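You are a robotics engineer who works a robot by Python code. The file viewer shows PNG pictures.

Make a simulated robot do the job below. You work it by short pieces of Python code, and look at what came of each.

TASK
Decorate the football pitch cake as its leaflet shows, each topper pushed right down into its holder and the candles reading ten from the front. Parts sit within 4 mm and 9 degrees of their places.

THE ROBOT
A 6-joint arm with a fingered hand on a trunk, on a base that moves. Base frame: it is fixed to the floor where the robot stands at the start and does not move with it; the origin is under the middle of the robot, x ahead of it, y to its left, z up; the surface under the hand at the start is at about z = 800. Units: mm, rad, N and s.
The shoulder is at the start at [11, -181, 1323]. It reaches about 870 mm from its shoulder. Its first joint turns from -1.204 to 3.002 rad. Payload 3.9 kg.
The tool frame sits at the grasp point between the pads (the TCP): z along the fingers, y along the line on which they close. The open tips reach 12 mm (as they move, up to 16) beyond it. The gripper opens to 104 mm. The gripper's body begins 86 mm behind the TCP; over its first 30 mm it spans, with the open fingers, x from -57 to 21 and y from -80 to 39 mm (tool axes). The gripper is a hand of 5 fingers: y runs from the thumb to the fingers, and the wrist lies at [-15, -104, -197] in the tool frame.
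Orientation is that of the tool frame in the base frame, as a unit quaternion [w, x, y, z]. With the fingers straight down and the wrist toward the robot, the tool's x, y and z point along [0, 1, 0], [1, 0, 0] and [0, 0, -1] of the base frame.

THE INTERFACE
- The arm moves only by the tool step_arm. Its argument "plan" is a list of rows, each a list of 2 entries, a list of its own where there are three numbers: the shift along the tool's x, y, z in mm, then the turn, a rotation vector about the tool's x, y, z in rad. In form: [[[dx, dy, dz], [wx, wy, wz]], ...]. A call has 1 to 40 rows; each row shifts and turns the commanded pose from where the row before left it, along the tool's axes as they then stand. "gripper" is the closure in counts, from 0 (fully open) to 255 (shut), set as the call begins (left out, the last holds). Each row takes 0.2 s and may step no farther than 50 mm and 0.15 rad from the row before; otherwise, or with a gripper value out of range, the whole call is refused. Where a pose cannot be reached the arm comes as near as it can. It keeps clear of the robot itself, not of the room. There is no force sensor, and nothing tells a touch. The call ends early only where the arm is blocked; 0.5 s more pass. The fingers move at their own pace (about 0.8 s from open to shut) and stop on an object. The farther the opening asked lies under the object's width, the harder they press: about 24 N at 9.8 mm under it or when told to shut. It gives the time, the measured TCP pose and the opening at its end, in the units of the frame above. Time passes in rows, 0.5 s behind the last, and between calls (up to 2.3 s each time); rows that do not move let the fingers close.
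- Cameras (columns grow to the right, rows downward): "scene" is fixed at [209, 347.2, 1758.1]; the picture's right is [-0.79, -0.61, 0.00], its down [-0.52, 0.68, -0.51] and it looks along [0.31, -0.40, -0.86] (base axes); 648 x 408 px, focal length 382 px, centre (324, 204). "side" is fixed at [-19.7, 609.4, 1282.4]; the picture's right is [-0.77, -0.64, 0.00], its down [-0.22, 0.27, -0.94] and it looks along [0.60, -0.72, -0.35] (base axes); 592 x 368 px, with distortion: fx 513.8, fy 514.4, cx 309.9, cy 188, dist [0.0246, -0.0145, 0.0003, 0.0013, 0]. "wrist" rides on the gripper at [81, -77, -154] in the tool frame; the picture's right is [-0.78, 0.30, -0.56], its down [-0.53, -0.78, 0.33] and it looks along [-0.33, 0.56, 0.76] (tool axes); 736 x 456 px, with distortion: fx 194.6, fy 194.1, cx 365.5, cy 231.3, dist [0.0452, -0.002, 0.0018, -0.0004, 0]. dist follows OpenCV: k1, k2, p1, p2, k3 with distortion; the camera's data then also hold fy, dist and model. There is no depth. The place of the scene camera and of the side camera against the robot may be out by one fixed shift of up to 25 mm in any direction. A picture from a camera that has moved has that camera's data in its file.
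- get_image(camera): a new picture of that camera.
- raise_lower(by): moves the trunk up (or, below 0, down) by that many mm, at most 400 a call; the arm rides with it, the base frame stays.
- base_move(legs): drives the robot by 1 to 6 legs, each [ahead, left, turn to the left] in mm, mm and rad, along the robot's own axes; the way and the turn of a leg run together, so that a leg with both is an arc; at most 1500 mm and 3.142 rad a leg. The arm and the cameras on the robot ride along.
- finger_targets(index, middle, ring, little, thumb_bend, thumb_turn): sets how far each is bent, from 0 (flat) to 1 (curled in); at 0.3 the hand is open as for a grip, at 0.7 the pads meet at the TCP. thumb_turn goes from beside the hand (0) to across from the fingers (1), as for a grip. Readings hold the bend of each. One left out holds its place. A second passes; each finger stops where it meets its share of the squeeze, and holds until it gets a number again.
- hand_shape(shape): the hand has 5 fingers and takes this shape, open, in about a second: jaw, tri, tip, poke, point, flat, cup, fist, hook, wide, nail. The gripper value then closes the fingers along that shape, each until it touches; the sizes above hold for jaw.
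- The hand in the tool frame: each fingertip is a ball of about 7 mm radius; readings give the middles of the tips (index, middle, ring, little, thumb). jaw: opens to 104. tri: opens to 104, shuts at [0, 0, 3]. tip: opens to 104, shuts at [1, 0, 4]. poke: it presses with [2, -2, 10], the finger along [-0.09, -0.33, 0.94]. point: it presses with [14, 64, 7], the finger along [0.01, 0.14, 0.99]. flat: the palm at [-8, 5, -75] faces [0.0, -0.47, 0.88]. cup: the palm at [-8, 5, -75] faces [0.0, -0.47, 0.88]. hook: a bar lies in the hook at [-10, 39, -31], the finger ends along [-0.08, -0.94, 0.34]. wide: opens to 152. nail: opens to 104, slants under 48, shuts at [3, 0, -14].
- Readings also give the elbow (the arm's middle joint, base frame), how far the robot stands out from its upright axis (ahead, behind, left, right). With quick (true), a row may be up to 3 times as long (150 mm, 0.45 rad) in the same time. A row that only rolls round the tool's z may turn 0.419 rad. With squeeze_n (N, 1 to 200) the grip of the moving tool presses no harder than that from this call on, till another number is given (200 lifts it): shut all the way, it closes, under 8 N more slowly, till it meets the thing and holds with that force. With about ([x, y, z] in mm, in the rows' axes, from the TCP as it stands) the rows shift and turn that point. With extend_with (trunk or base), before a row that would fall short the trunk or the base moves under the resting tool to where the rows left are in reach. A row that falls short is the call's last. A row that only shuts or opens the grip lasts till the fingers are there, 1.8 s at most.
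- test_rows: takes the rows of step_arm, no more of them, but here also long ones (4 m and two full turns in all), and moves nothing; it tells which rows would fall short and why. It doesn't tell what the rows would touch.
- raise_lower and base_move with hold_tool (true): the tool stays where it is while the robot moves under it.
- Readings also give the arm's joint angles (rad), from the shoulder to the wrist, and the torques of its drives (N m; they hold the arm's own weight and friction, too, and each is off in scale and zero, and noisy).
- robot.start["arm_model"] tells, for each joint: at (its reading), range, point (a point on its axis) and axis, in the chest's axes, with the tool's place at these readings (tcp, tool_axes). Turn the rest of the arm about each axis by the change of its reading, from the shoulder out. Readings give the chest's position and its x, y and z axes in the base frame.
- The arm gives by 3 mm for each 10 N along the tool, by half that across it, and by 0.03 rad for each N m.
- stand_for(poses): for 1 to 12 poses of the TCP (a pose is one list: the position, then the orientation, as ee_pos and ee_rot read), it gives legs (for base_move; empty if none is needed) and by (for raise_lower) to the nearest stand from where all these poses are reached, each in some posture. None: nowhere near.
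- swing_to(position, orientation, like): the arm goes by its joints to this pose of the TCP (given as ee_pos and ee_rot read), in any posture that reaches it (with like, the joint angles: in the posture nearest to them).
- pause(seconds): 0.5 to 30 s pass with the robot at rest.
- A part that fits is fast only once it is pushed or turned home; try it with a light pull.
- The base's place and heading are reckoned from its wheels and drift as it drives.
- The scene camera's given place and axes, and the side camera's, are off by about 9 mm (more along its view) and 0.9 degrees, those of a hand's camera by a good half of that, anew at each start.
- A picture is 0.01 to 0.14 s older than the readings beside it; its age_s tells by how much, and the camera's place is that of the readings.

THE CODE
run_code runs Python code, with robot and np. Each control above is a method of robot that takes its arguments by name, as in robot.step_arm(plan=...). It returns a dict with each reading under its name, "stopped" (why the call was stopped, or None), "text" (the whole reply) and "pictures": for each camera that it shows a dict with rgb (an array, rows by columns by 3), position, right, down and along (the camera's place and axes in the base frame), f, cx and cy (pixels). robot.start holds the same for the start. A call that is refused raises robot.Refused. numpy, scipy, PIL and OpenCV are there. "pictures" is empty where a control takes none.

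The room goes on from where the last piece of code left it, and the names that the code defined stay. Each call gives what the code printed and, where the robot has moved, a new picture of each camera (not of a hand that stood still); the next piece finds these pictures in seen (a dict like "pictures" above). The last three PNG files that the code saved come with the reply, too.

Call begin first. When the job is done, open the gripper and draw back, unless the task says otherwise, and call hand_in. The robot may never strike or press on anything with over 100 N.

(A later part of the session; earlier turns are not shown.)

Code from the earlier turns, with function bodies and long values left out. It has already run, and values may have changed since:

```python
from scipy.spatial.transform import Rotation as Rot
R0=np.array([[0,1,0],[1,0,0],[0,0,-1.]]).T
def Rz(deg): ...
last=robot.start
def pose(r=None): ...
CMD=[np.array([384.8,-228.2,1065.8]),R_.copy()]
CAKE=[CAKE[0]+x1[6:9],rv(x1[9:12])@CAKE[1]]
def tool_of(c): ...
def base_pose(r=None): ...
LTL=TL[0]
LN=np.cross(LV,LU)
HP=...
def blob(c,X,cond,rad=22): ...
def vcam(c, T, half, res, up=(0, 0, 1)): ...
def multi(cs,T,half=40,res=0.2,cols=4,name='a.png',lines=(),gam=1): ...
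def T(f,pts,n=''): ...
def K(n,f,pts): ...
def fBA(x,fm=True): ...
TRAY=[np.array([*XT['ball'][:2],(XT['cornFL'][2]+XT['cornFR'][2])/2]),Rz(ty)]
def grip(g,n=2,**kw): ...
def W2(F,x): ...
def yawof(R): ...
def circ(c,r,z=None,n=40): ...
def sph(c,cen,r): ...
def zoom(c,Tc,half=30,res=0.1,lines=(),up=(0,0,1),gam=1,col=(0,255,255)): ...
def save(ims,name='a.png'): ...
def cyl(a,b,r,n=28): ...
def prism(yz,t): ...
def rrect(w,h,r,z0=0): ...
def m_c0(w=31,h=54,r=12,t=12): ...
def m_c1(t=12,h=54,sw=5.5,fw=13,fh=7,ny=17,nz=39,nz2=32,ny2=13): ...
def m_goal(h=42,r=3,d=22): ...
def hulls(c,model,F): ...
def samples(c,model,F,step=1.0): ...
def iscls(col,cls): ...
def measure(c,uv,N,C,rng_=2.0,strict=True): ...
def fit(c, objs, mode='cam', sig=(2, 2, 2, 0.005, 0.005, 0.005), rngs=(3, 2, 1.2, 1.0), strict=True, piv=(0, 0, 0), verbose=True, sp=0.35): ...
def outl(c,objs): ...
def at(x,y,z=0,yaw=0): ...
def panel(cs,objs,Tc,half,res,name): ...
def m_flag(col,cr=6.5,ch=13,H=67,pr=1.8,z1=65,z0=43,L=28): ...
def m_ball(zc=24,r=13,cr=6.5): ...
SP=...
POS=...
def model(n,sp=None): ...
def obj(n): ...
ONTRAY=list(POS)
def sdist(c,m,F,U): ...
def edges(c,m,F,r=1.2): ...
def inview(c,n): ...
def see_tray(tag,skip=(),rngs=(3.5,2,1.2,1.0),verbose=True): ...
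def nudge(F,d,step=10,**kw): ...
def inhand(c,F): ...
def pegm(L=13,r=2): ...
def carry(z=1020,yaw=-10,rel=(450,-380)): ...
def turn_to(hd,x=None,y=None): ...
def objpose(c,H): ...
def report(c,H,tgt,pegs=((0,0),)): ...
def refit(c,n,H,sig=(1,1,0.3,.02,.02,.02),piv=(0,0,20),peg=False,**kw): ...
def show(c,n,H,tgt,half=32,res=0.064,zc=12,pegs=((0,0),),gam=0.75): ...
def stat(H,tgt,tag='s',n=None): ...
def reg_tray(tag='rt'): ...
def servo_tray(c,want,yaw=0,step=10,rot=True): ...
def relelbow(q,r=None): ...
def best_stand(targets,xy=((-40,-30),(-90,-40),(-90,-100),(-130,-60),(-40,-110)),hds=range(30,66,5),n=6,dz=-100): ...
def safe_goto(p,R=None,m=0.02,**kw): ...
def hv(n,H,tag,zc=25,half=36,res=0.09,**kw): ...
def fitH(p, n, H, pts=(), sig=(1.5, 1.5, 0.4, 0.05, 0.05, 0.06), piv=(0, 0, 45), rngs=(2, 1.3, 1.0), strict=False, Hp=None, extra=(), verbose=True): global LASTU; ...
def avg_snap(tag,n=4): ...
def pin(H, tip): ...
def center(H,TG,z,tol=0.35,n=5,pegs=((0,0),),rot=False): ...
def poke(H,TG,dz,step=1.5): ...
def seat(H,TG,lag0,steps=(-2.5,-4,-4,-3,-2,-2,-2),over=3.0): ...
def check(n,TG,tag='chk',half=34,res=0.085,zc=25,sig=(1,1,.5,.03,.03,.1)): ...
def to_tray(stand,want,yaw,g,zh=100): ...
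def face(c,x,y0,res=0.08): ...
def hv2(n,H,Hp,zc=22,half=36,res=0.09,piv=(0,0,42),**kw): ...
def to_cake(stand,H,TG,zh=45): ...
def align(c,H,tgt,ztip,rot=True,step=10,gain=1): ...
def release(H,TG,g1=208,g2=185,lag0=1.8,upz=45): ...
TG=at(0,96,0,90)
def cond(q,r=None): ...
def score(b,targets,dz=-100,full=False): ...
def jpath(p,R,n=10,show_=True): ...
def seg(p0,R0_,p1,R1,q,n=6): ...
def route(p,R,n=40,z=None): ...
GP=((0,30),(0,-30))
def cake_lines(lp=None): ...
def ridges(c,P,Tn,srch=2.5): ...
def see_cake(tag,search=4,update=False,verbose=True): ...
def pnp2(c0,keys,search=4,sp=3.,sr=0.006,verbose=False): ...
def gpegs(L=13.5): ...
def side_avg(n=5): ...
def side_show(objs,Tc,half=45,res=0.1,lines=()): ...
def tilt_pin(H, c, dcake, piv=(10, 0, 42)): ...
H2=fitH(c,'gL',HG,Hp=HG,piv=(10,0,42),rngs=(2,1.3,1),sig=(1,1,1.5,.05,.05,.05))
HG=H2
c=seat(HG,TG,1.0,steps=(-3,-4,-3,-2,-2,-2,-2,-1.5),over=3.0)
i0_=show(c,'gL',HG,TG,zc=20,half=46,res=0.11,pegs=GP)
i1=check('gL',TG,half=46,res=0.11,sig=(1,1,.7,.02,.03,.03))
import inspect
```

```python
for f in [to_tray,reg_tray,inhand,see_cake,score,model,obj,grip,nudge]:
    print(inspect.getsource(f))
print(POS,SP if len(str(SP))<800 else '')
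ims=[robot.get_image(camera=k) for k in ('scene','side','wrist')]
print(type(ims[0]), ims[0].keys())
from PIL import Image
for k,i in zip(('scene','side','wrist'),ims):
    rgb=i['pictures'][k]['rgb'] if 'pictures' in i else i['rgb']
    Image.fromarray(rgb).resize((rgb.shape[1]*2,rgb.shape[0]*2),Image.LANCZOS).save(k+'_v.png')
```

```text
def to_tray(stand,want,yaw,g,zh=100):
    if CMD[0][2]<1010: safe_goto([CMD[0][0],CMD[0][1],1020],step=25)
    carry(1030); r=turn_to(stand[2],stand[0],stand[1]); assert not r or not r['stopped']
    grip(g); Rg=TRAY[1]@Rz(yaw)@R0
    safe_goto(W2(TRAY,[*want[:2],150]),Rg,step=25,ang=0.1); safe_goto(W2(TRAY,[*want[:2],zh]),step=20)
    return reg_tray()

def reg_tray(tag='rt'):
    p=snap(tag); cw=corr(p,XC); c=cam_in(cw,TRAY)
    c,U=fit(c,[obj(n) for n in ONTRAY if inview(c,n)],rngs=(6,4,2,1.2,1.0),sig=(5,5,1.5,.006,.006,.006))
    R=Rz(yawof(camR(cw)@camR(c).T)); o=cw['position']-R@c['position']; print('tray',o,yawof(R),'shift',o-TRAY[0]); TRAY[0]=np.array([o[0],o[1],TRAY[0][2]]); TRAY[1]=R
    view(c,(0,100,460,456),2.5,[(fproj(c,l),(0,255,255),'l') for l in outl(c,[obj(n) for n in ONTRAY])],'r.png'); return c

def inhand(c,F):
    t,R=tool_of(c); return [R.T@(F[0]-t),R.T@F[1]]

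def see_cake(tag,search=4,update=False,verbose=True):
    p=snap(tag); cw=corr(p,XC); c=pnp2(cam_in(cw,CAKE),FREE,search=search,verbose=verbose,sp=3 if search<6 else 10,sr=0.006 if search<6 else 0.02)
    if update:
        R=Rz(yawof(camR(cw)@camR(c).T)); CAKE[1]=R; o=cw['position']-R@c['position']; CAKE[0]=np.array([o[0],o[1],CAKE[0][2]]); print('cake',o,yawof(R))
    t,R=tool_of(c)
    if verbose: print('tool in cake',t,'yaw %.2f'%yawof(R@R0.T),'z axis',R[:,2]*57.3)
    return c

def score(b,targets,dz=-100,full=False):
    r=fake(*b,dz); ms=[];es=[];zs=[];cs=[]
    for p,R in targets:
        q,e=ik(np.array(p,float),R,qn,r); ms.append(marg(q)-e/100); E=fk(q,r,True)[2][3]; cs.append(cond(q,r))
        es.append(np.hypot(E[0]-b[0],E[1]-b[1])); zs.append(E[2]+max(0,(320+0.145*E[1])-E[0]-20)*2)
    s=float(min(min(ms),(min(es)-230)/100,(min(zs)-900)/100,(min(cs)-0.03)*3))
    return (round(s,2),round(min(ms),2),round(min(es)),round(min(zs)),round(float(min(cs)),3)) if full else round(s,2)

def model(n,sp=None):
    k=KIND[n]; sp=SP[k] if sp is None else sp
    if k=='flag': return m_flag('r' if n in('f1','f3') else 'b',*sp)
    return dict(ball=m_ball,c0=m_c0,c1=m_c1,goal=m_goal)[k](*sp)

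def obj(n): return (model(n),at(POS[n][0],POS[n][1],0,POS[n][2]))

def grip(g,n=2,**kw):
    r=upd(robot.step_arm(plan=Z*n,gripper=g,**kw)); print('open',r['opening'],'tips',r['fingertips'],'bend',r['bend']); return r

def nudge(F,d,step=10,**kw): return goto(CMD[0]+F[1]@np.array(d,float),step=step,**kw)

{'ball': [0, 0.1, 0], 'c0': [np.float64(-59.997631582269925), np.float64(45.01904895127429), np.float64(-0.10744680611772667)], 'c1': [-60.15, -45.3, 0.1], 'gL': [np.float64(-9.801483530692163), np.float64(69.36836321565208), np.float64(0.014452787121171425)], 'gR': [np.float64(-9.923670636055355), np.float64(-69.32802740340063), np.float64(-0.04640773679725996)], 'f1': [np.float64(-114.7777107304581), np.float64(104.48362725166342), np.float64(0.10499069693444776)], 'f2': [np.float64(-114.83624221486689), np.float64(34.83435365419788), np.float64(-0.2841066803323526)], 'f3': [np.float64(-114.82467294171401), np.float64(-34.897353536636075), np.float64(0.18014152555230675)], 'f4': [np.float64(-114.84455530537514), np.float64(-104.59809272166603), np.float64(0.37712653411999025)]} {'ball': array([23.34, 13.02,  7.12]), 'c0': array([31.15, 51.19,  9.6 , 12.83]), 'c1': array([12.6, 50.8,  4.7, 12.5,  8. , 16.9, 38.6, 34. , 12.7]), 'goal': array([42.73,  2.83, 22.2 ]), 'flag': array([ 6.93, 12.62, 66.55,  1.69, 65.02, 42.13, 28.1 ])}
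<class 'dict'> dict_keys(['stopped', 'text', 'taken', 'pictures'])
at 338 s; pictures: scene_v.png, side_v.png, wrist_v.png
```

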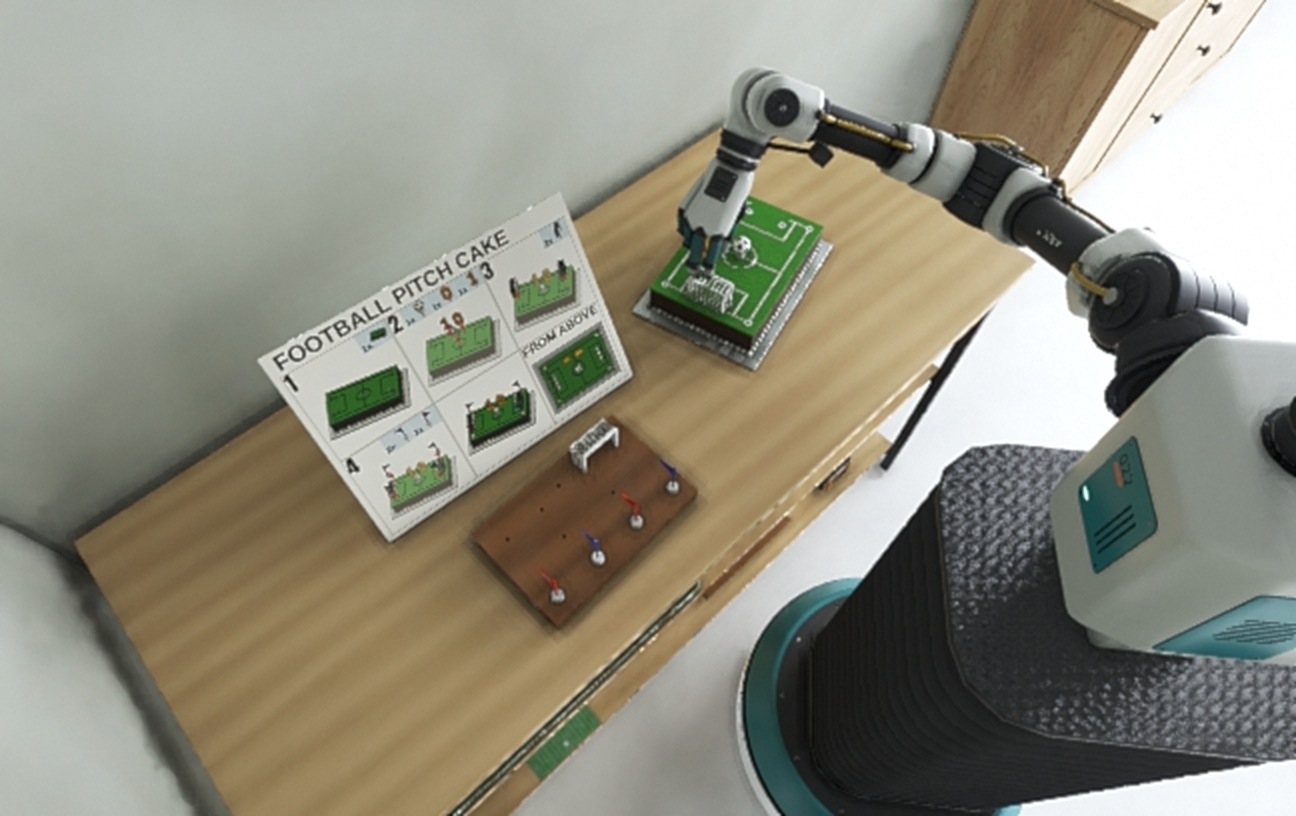

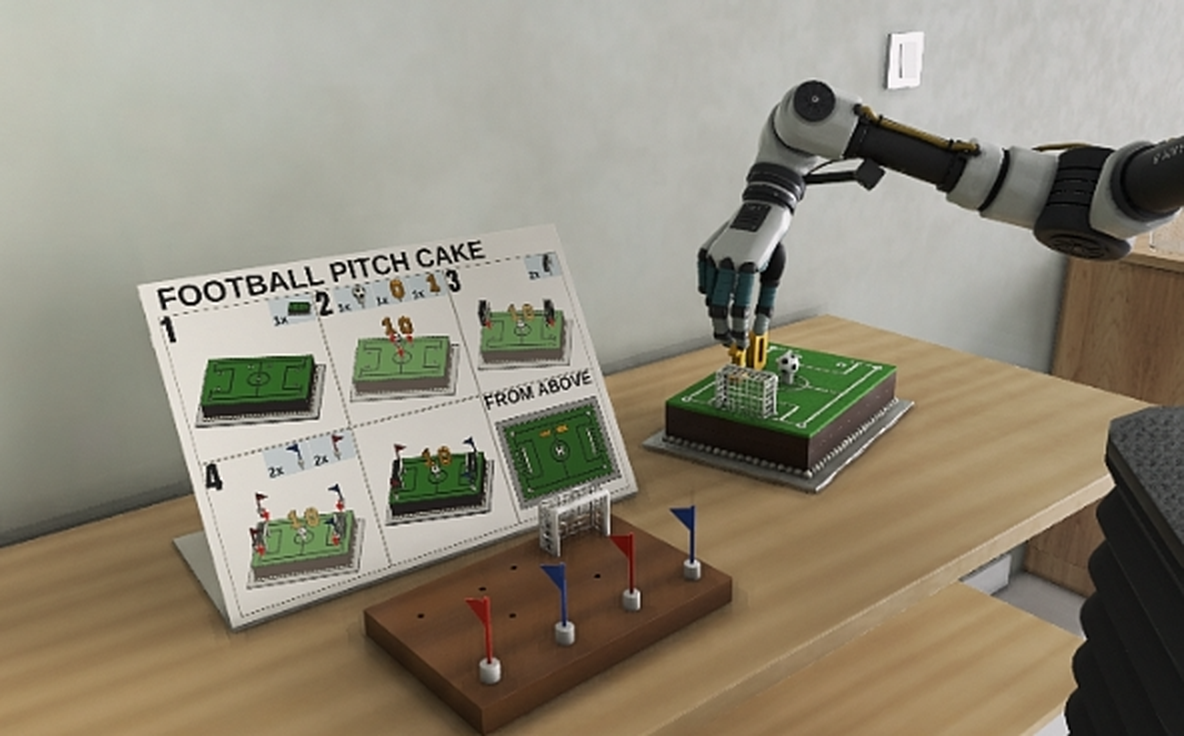

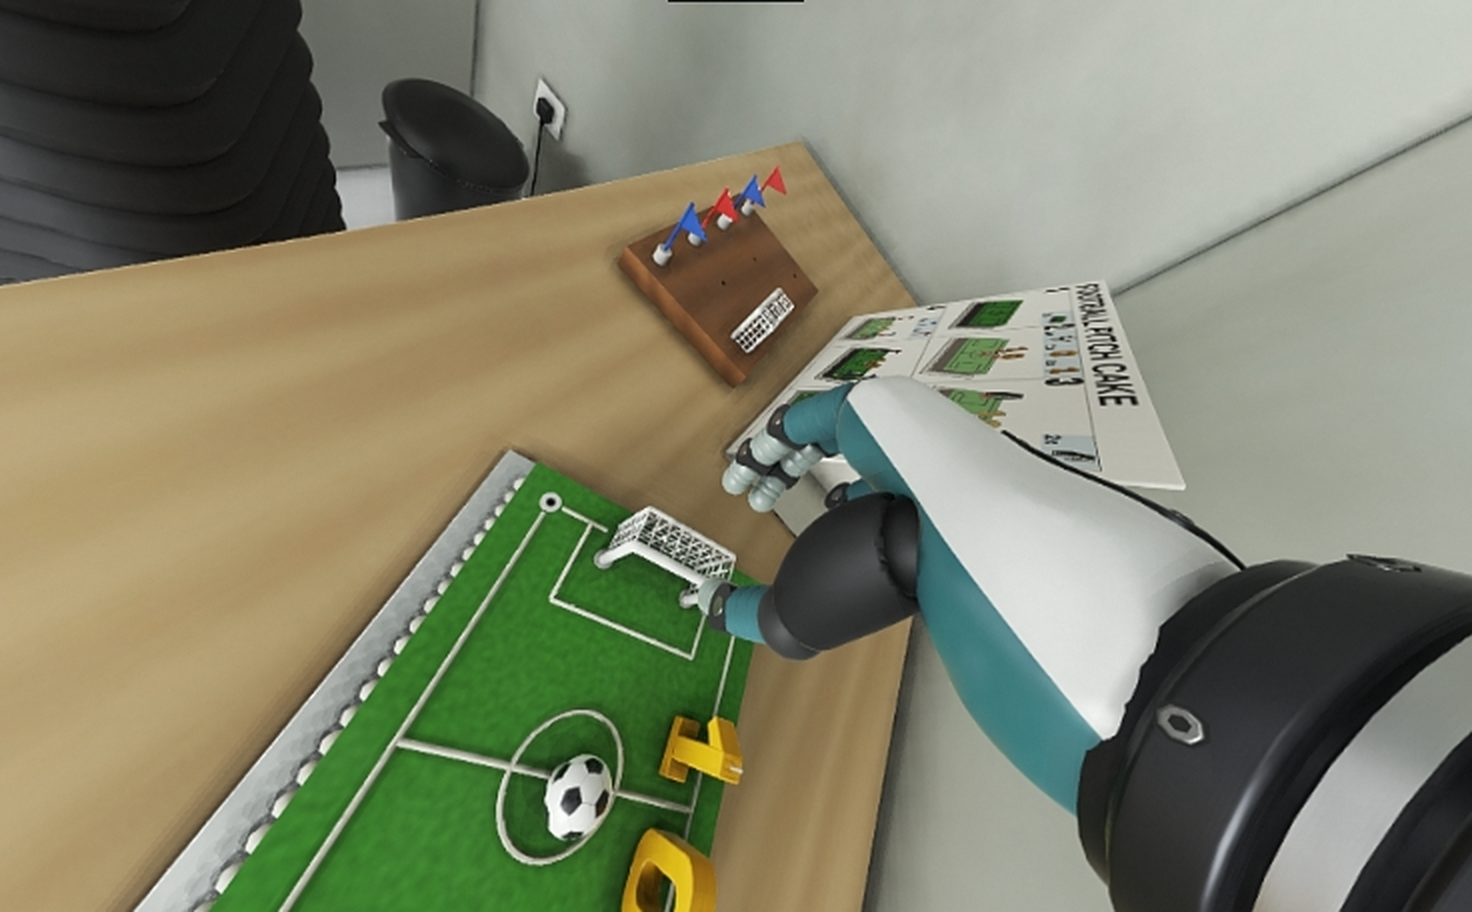

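```python
safe_goto([CMD[0][0],CMD[0][1],1031],step=20)
TGL=at(0,96,0,90)
im=side_show([(model('gL'),TGL)],W2(TGL,[0,0,22]),half=55,res=0.13)
save([im],'s.png')
b=base_pose(); Rb=Rz(np.degrees(b[2])); pc=Rb@[450,-380,0]+[b[0],b[1],1030]; Rc=Rb@Rz(-10)@R0
print(pc)
pm,Rm=route(pc,Rc,n=40)
```

```text
at [ 560.7 -282.3 1031. ] err [-1.14  1.87  0.  ] rot [-0.02 -0.1  -0.01] open 39.9 q [ 0.52  1.18  1.64  1.77 -1.66 -0.88] 
[ 537.94 -222.   1030.  ]
[ 625.67 -251.81 1031.  ] 45.14056253227518 [ 0.42  0.16 65.53] [ 0.27  0.08 72.45]
at 340 s; pictures: scene, wrist, side, s.png
```

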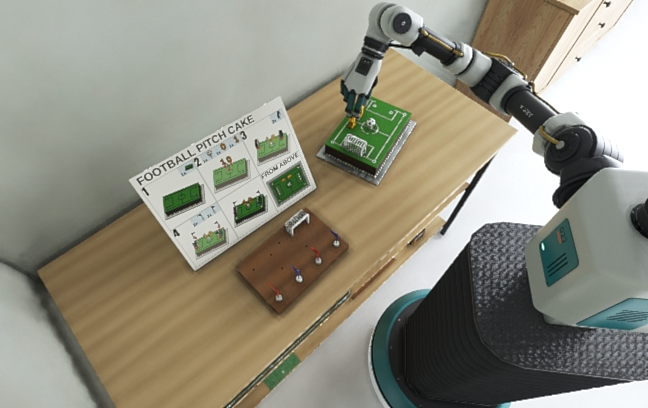

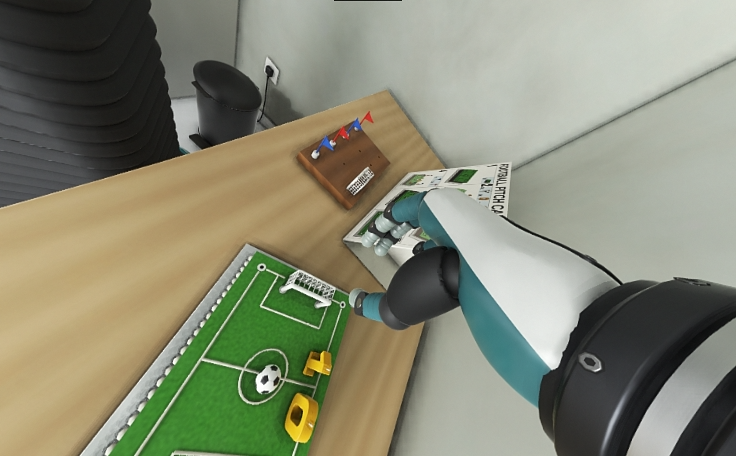

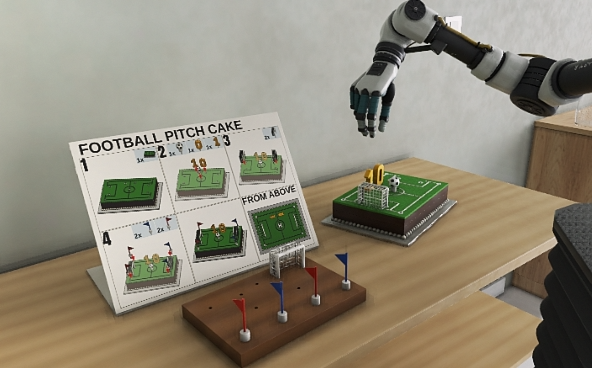

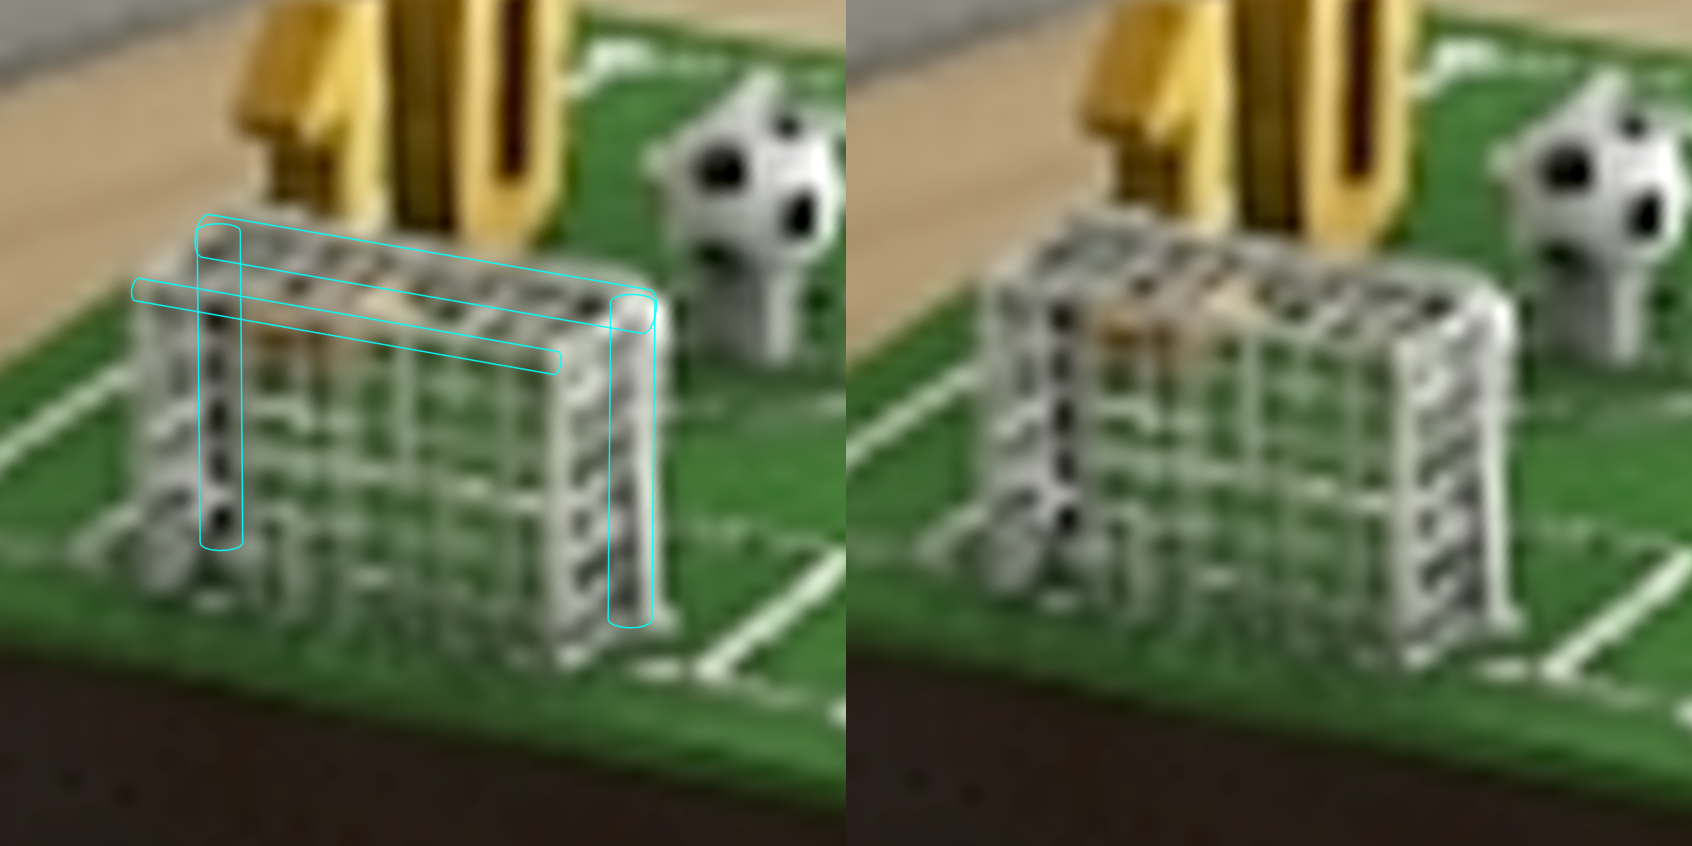

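```python
safe_goto(pm,Rm,step=25,ang=0.1)
want=[POS['gR'][0]+10.3,POS['gR'][1],44.3]
Rg=TRAY[1]@R0
print(best_stand([(W2(TRAY,want),Rg),(W2(TRAY,[*want[:2],150]),Rg)],xy=((-120,-60),(-100,-80),(-90,-40),(-120,-100)),hds=range(15,50,5)))
print(score((-120,-60,30),[(W2(TRAY,want),Rg),(W2(TRAY,[*want[:2],150]),Rg)],full=True))
```

```text
at [ 625.4 -249.6 1030.7] err [-0.27  2.21 -0.3 ] rot [0.26 0.02 0.09] open 39.9 q [ 0.56  0.96  1.77  1.1  -1.54 -0.05] 
[((0.35, 0.35, 291, 1182, 0.432), -120, -60, 30), ((0.34, 0.34, 299, 1164, 0.425), -120, -100, 35), ((0.29, 0.29, 302, 1143, 0.449), -120, -60, 35), ((0.28, 0.28, 310, 1124, 0.442), -120, -100, 40), ((0.28, 0.28, 291, 1202, 0.399), -120, -100, 30), ((0.28, 0.28, 284, 1130, 0.46), -100, -80, 35)]
(0.35, 0.35, 291, 1182, 0.432)
at 342 s; pictures: scene, wrist, side
```

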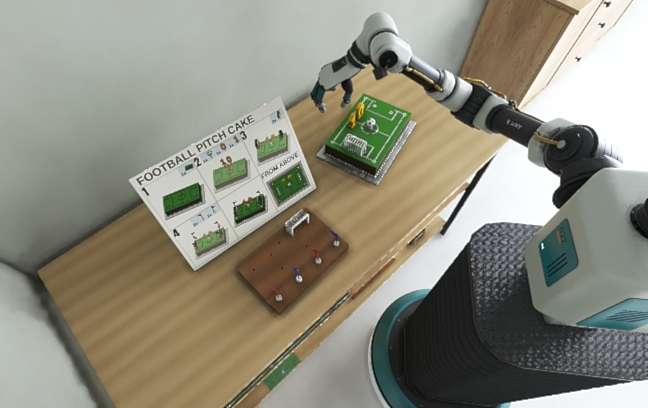

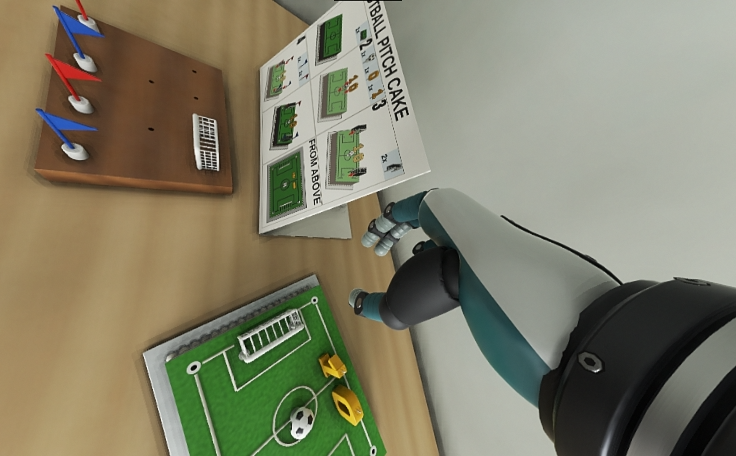

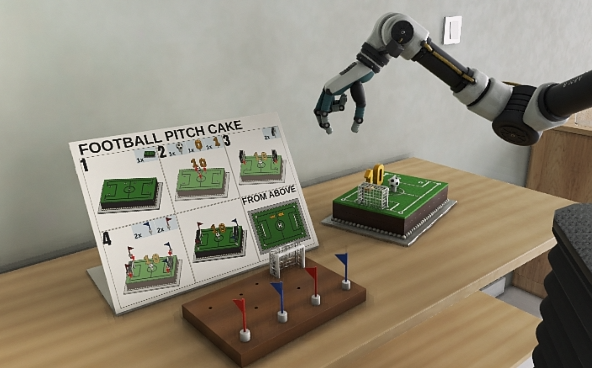

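```python
im=check('gL',TGL,half=55,res=0.13,zc=22)
save([im],'s.png')
c=to_tray((-120,-60,30),want,0,150,zh=100)
```

```text
fit n 101 mad 0.11 d [-1.93  1.08  0.13] [ 2.28  2.75 -1.13] bias 0.37
gL offset [-1.93  1.08  0.13] rot [ 2.28  2.75 -1.13]
at [ 536.8 -221.4 1029.8] err [-1.14  0.6  -0.2 ] rot [ 0.41 -0.01  0.26] open 39.9 q [ 0.27  1.06  2.25  0.83 -1.59  0.73] 
base [-119.8  -61.1] 29.908396905828972 tcp [ 459.2 -166.5 1029.8] cmd diff [-0.54 -0.38 -0.2 ] [0.07 0.09 0.3 ]
open 42.3 tips [[8.8, 27.4, 3.7], [-9.5, 28.2, 4.4], [-24.2, -7.4, -55.9], [-35.6, -8.4, -61.5], [0.0, -29.3, 3.6]] bend [0.53, 0.54, 0.95, 0.96, 0.54, 1.0]
at [552.8  19.2 975.5] err [ 2.47  2.76 -0.31] rot [-0.25 -0.06  0.21] open 42.3 q [ 0.83 -0.07  1.41 -0.45 -1.64  0.53] 
at [552.5  16.4 925.9] err [ 2.17 -0.04  0.09] rot [-0.25 -0.06 -0.28] open 42.3 q [ 0.74 -0.06  1.37 -0.45 -1.54  0.58] 
fit n 645 mad 0.14 d [-0.78 -1.66 -0.88] [-0.03 -0.03 -0.19] bias 0.04
tray [558.64  83.29 825.04] -8.055266867105006 shift [-0.86 -1.87 -0.78]
at 351 s; pictures: scene, wrist, side, s.png, r.png
```

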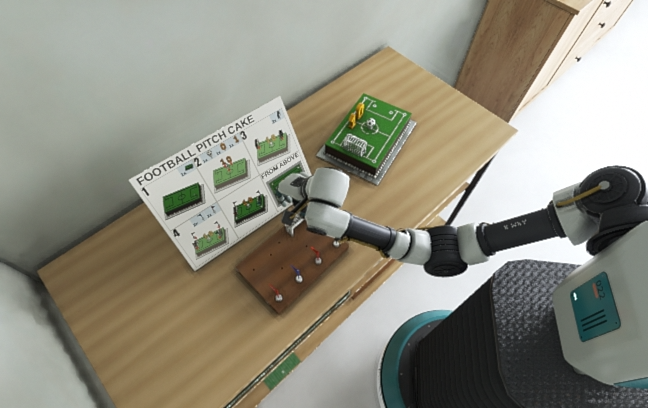

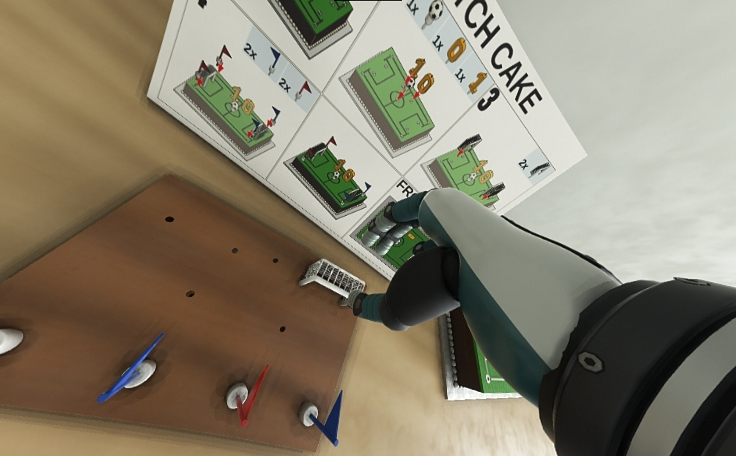

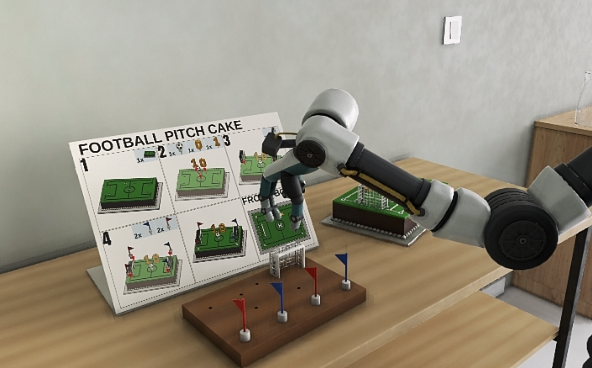

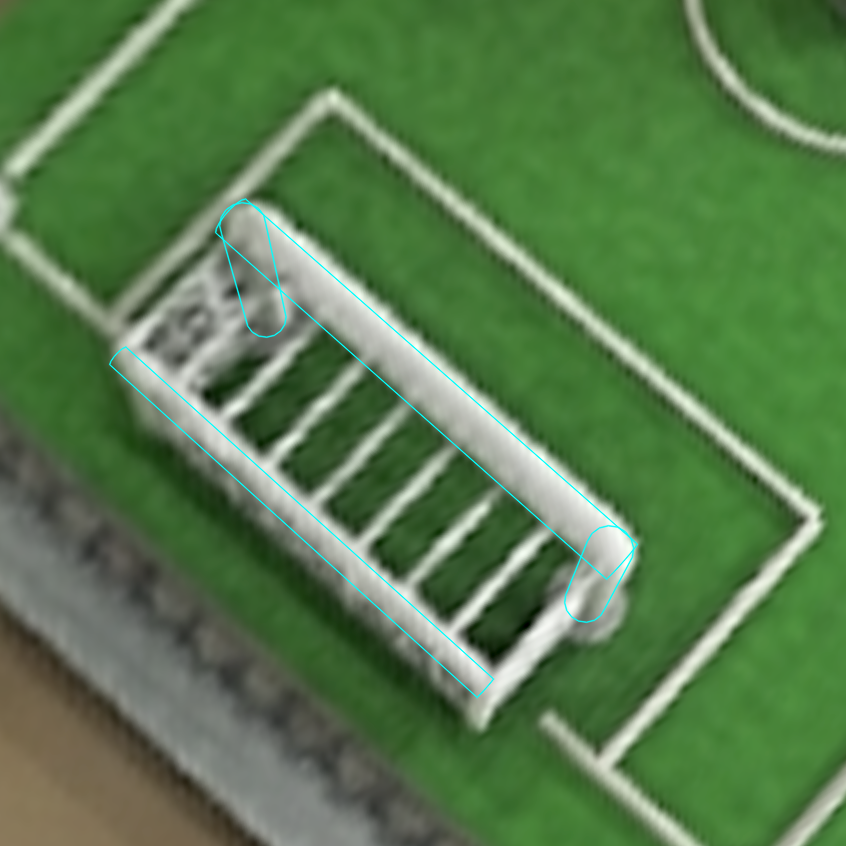

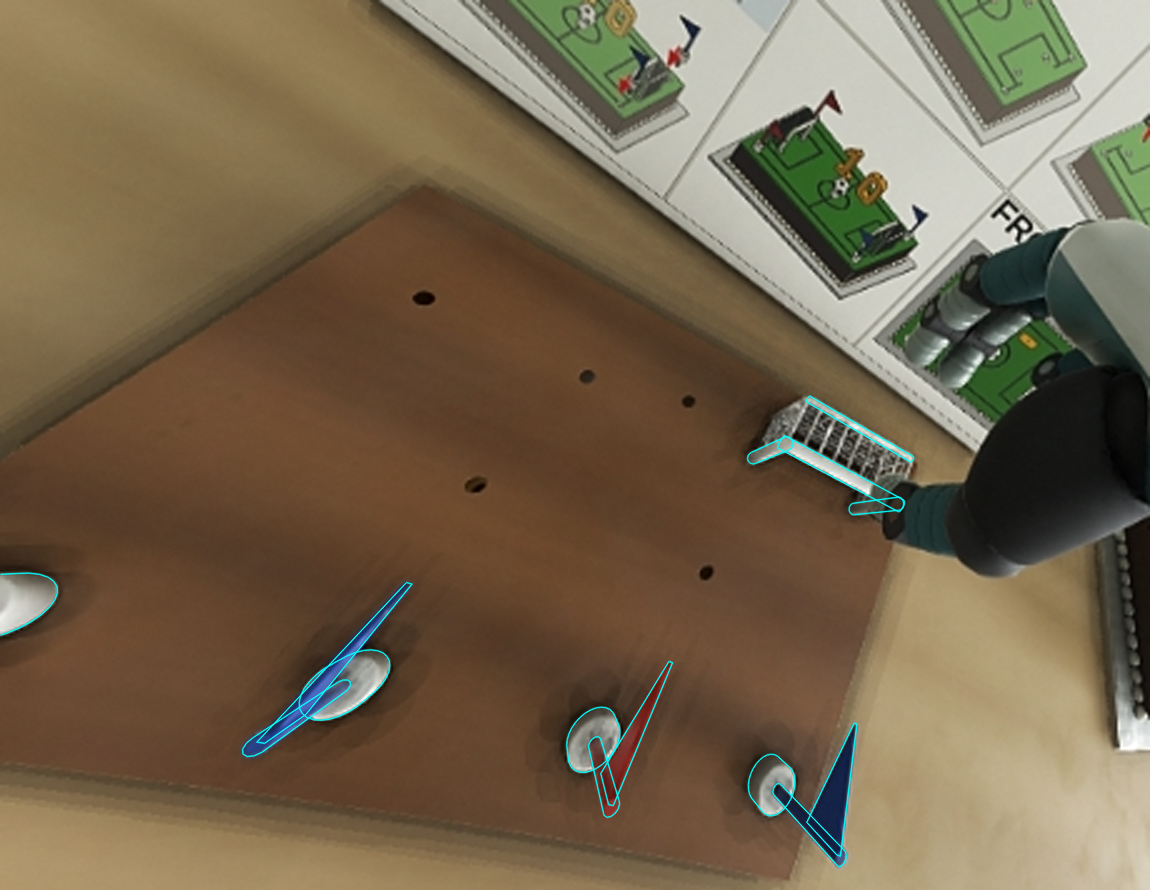

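```python
print('leaf clear',((HP@(TRAY[1]@R0).T+W2(TRAY,want)-LTL)@LN).min(), 'left goal was',((HP@(TRAY[1]@R0).T+W2(TRAY,[want[0],69.4,want[2]])-LTL)@LN).min())
servo_tray(c,[want[0],want[1],68],0); c=see_tray('t')
servo_tray(c,[want[0],want[1],62],0); c=see_tray('t')
save([zoom(c,W2(obj('gR')[1],[10,0,30]),50,0.12,outl(c,[obj('gR')]),gam=.8)[0]],'s.png')
```

```text
leaf clear 54.325383684762265 left goal was 66.50637195847172
fit n 791 mad 0.15 d [ 0.4  -0.22  1.18] [ 0.11 -0.02 -0.01] bias 0.02
tool in tray [ -0.79 -69.16  68.2 ] yaw 0.00 z axis [  0.18   0.   -57.3 ]
fit n 792 mad 0.17 d [0.82 0.07 0.97] [-0.07 -0.12 -0.15] bias 0.02
tool in tray [  0.8  -68.94  61.99] yaw -0.00 z axis [ -0.32   0.45 -57.3 ]
at 353 s; pictures: scene, wrist, side, s.png
```

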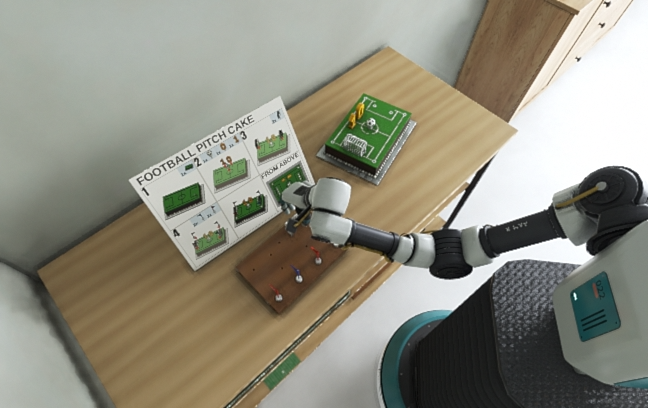

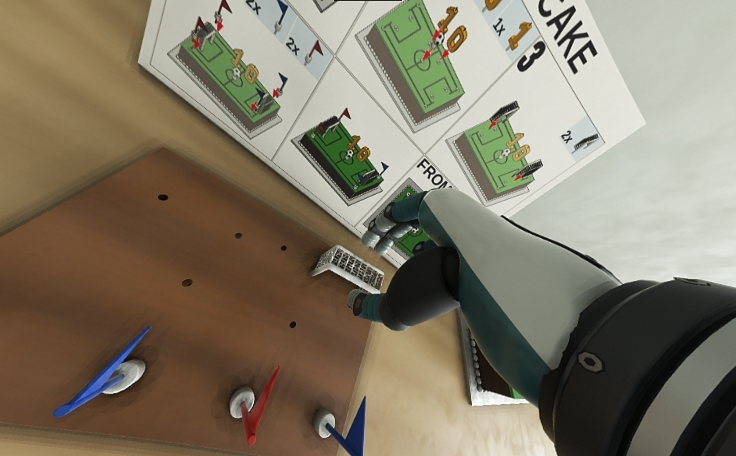

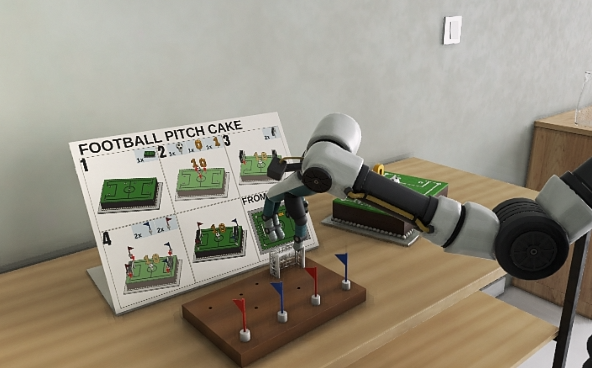

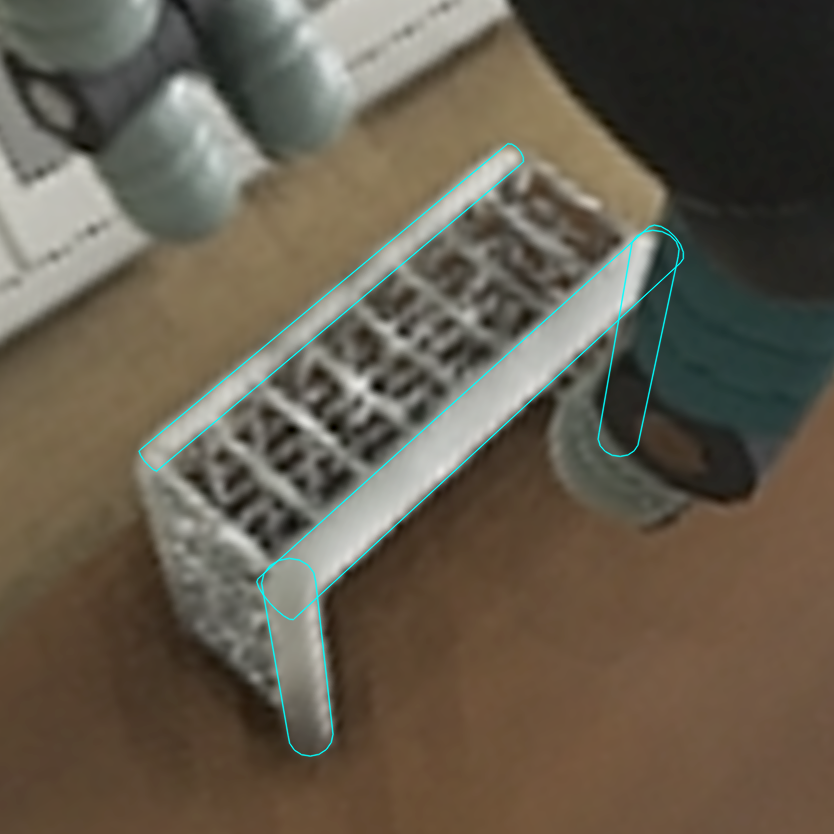

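```python
servo_tray(c,[want[0],want[1],50],0,step=6,rot=False); c=see_tray('t',verbose=False)
servo_tray(c,want,0,step=4,rot=False); c=see_tray('t',verbose=False)
t,R=tool_of(c)
if np.linalg.norm(t-want)>0.7:
    nudge(TRAY,0.7*(np.array(want)-t),quiet=True); c=see_tray('t',verbose=False)
grip(175); c=see_tray('t',verbose=False)
save([zoom(c,W2(obj('gR')[1],[10,0,30]),50,0.12,outl(c,[obj('gR')]),gam=.8)[0]],'s.png')
```

```text
tool in tray [  0.43 -69.72  50.54] yaw -0.01 z axis [ -0.27   0.52 -57.3 ]
tool in tray [  0.19 -70.14  43.51] yaw -0.02 z axis [ -0.39   0.46 -57.3 ]
tool in tray [  0.84 -69.63  44.39] yaw -0.03 z axis [ -0.36   0.48 -57.3 ]
open 32.3 tips [[9.6, 23.2, 3.8], [-9.5, 22.6, 4.5], [-25.2, -7.2, -55.1], [-35.6, -8.4, -61.5], [0.1, -23.9, 3.1]] bend [0.57, 0.58, 0.95, 0.96, 0.57, 1.0]
tool in tray [  0.79 -69.53  44.44] yaw -0.02 z axis [ -0.37   0.5  -57.3 ]
at 356 s; pictures: scene, wrist, side, s.png
```

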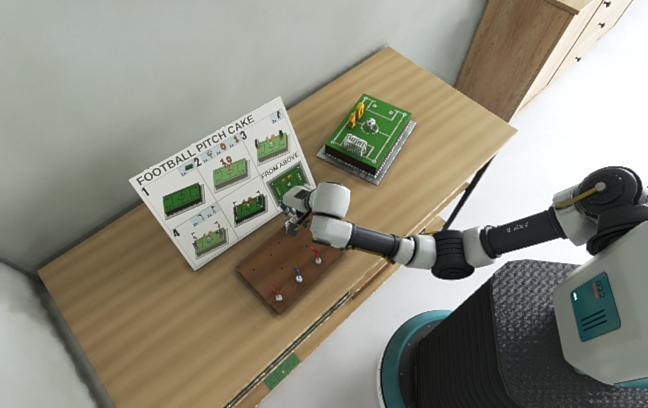

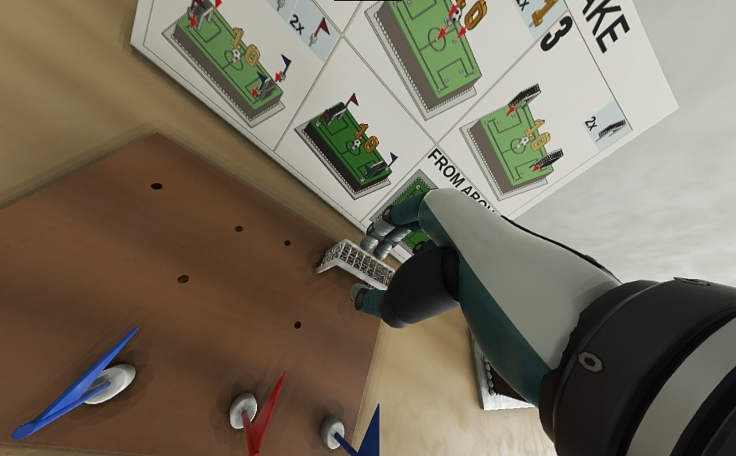

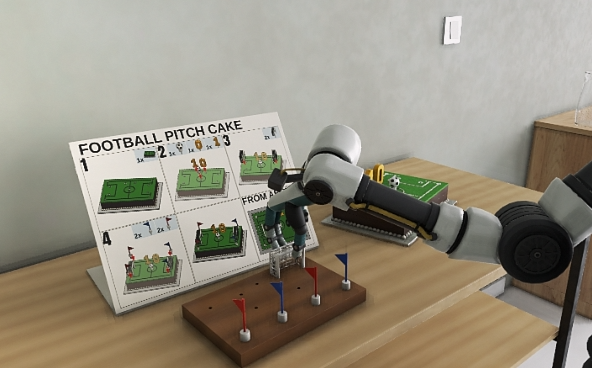

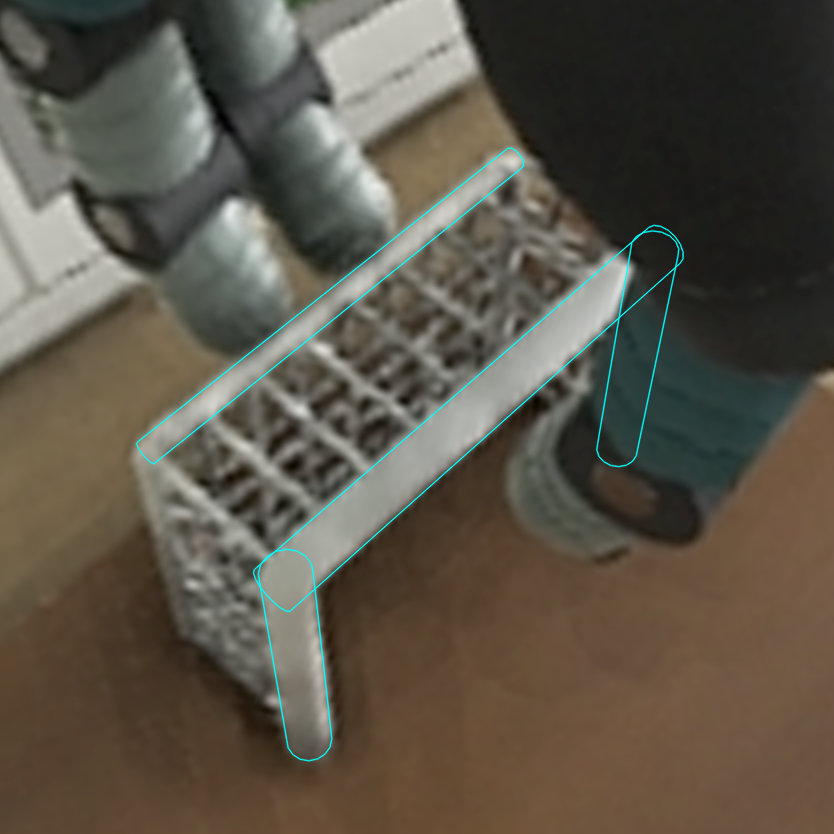

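```python
grip(187); grip(197); grip(255,n=3,squeeze_n=8)
c=see_tray('t',skip=('gR',),verbose=False)
H0=inhand(c,obj('gR')[1]); print(H0[0],np.degrees(Rot.from_matrix(H0[1]@R0).as_rotvec()))
H,im1=hv2('gR',H0,H0,piv=(10,0,42),half=45,res=0.11)
nudge(TRAY,[0,0,10],step=3,quiet=True); c=see_tray('t',skip=('gR',),verbose=False)
nudge(TRAY,[0,0,16],step=4,quiet=True); nudge(TRAY,[0,0,20],step=8,quiet=True)
ONTRAY.remove('gR')
H1,im2=hv2('gR',H,H,piv=(10,0,42),half=45,res=0.11)
save([im1,im2],'s.png')
```

```text
open 27.6 tips [[9.1, 20.3, 4.0], [-9.4, 20.1, 3.2], [-24.9, -7.7, -56.1], [-35.6, -8.4, -61.5], [-0.7, -21.5, 2.9]] bend [0.6, 0.6, 0.96, 0.96, 0.59, 1.0]
open 24.7 tips [[8.9, 18.9, 3.6], [-9.5, 20.3, 3.5], [-24.6, -7.6, -59.9], [-35.5, -8.6, -64.8], [0.0, -18.9, 3.2]] bend [0.6, 0.61, 0.98, 0.99, 0.61, 1.0]
open 24.3 tips [[8.9, 18.9, 3.6], [-8.0, 18.7, 3.8], [-24.7, -4.2, -65.1], [-36.9, -6.3, -69.4], [0.2, -17.5, 3.0]] bend [0.61, 0.61, 1.0, 1.0, 0.61, 1.0]
tool in tray [  0.83 -69.57  44.5 ] yaw -0.02 z axis [ -0.35   0.48 -57.3 ]
[ -0.14 -10.48  44.57] [-0.35 -0.48  0.03]
fitH n 103 mad 0.11 d [-0.28  0.48  0.14] [ 1.2   0.89 -1.46] bias -0.05 ptres []
in hand [ -0.03 -10.88  44.5 ] [ 0.84  0.41 -1.44] 24.3
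tool in tray [  0.31 -68.95  54.72] yaw -0.01 z axis [ -0.3    0.37 -57.3 ]
fitH n 70 mad 0.10 d [-0.03 -0.14 -0.  ] [0.75 1.13 0.11] bias -0.00 ptres []
in hand [  0.79 -11.56  44.35] [ 1.58  1.55 -1.34] 24.3
at 362 s; pictures: scene, wrist, side, s.png
```

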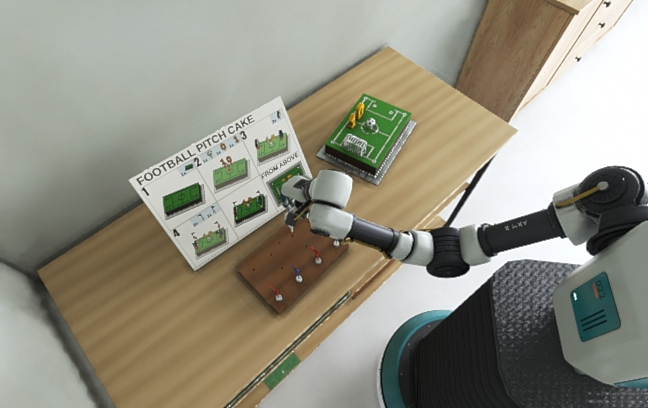

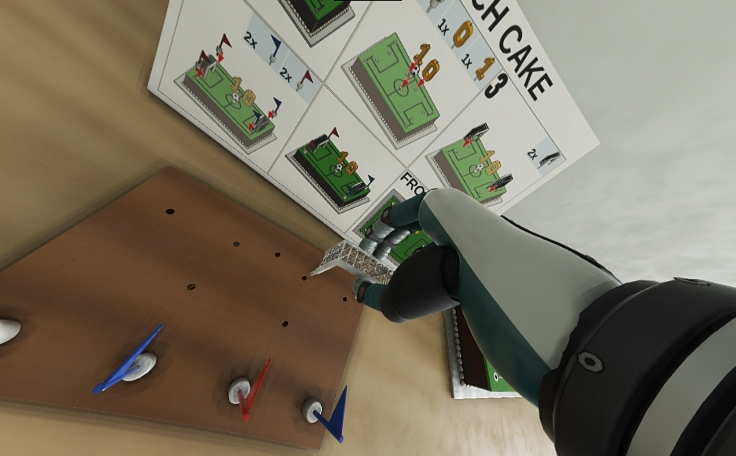

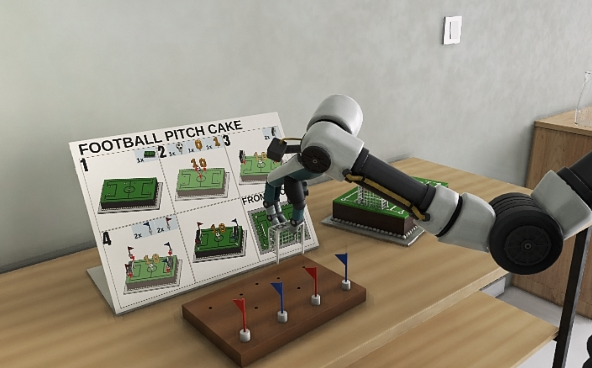

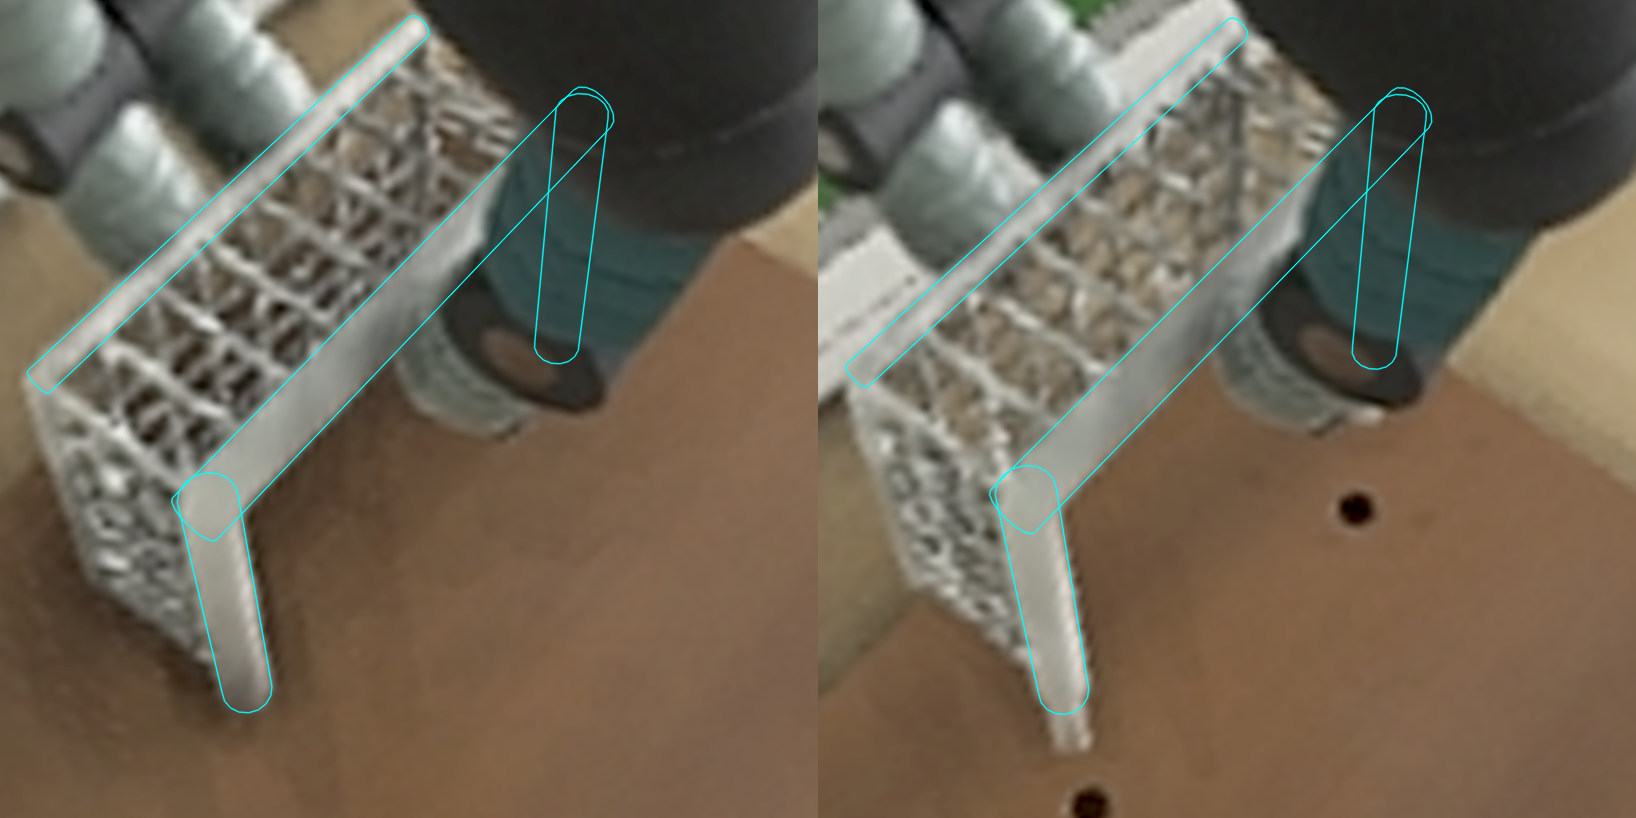

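```python
H=H1; TG=at(0,-96,0,-90)
Rt=CAKE[1]@TG[1]@H[1].T; Rt=Rz(yawof(Rt@R0.T))@R0; pt=W2(CAKE,TG[0])-Rt@H[0]
print(pt,yawof(Rt@R0.T))
print(best_stand([(pt,Rt),([pt[0],pt[1],1025],Rt)],xy=((-40,-40),(-40,-120),(-100,-140),(-40,-200),(-80,-220),(-60,-300)),hds=range(-30,31,5),n=10))
```

```text
[ 584.91 -495.59  901.26] -85.3723792167698
[((0.31, 0.31, 400, 1069, 0.192), -40, -40, 0), ((0.29, 0.29, 364, 1101, 0.132), -40, -120, -10), ((0.27, 0.38, 398, 1102, 0.119), -40, -40, -5), ((0.27, 0.27, 409, 1087, 0.149), -100, -140, 10), ((0.25, 0.25, 365, 1068, 0.206), -40, -120, -5), ((0.24, 0.24, 405, 1047, 0.237), -40, -40, 5), ((0.24, 0.24, 368, 1105, 0.121), -80, -220, 0), ((0.19, 0.19, 412, 1060, 0.205), -100, -140, 15), ((0.19, 0.19, 369, 1045, 0.258), -40, -120, 0), ((0.17, 0.17, 412, 1031, 0.264), -40, -40, 10)]
at 362 s; pictures: none, as the robot has not moved
```

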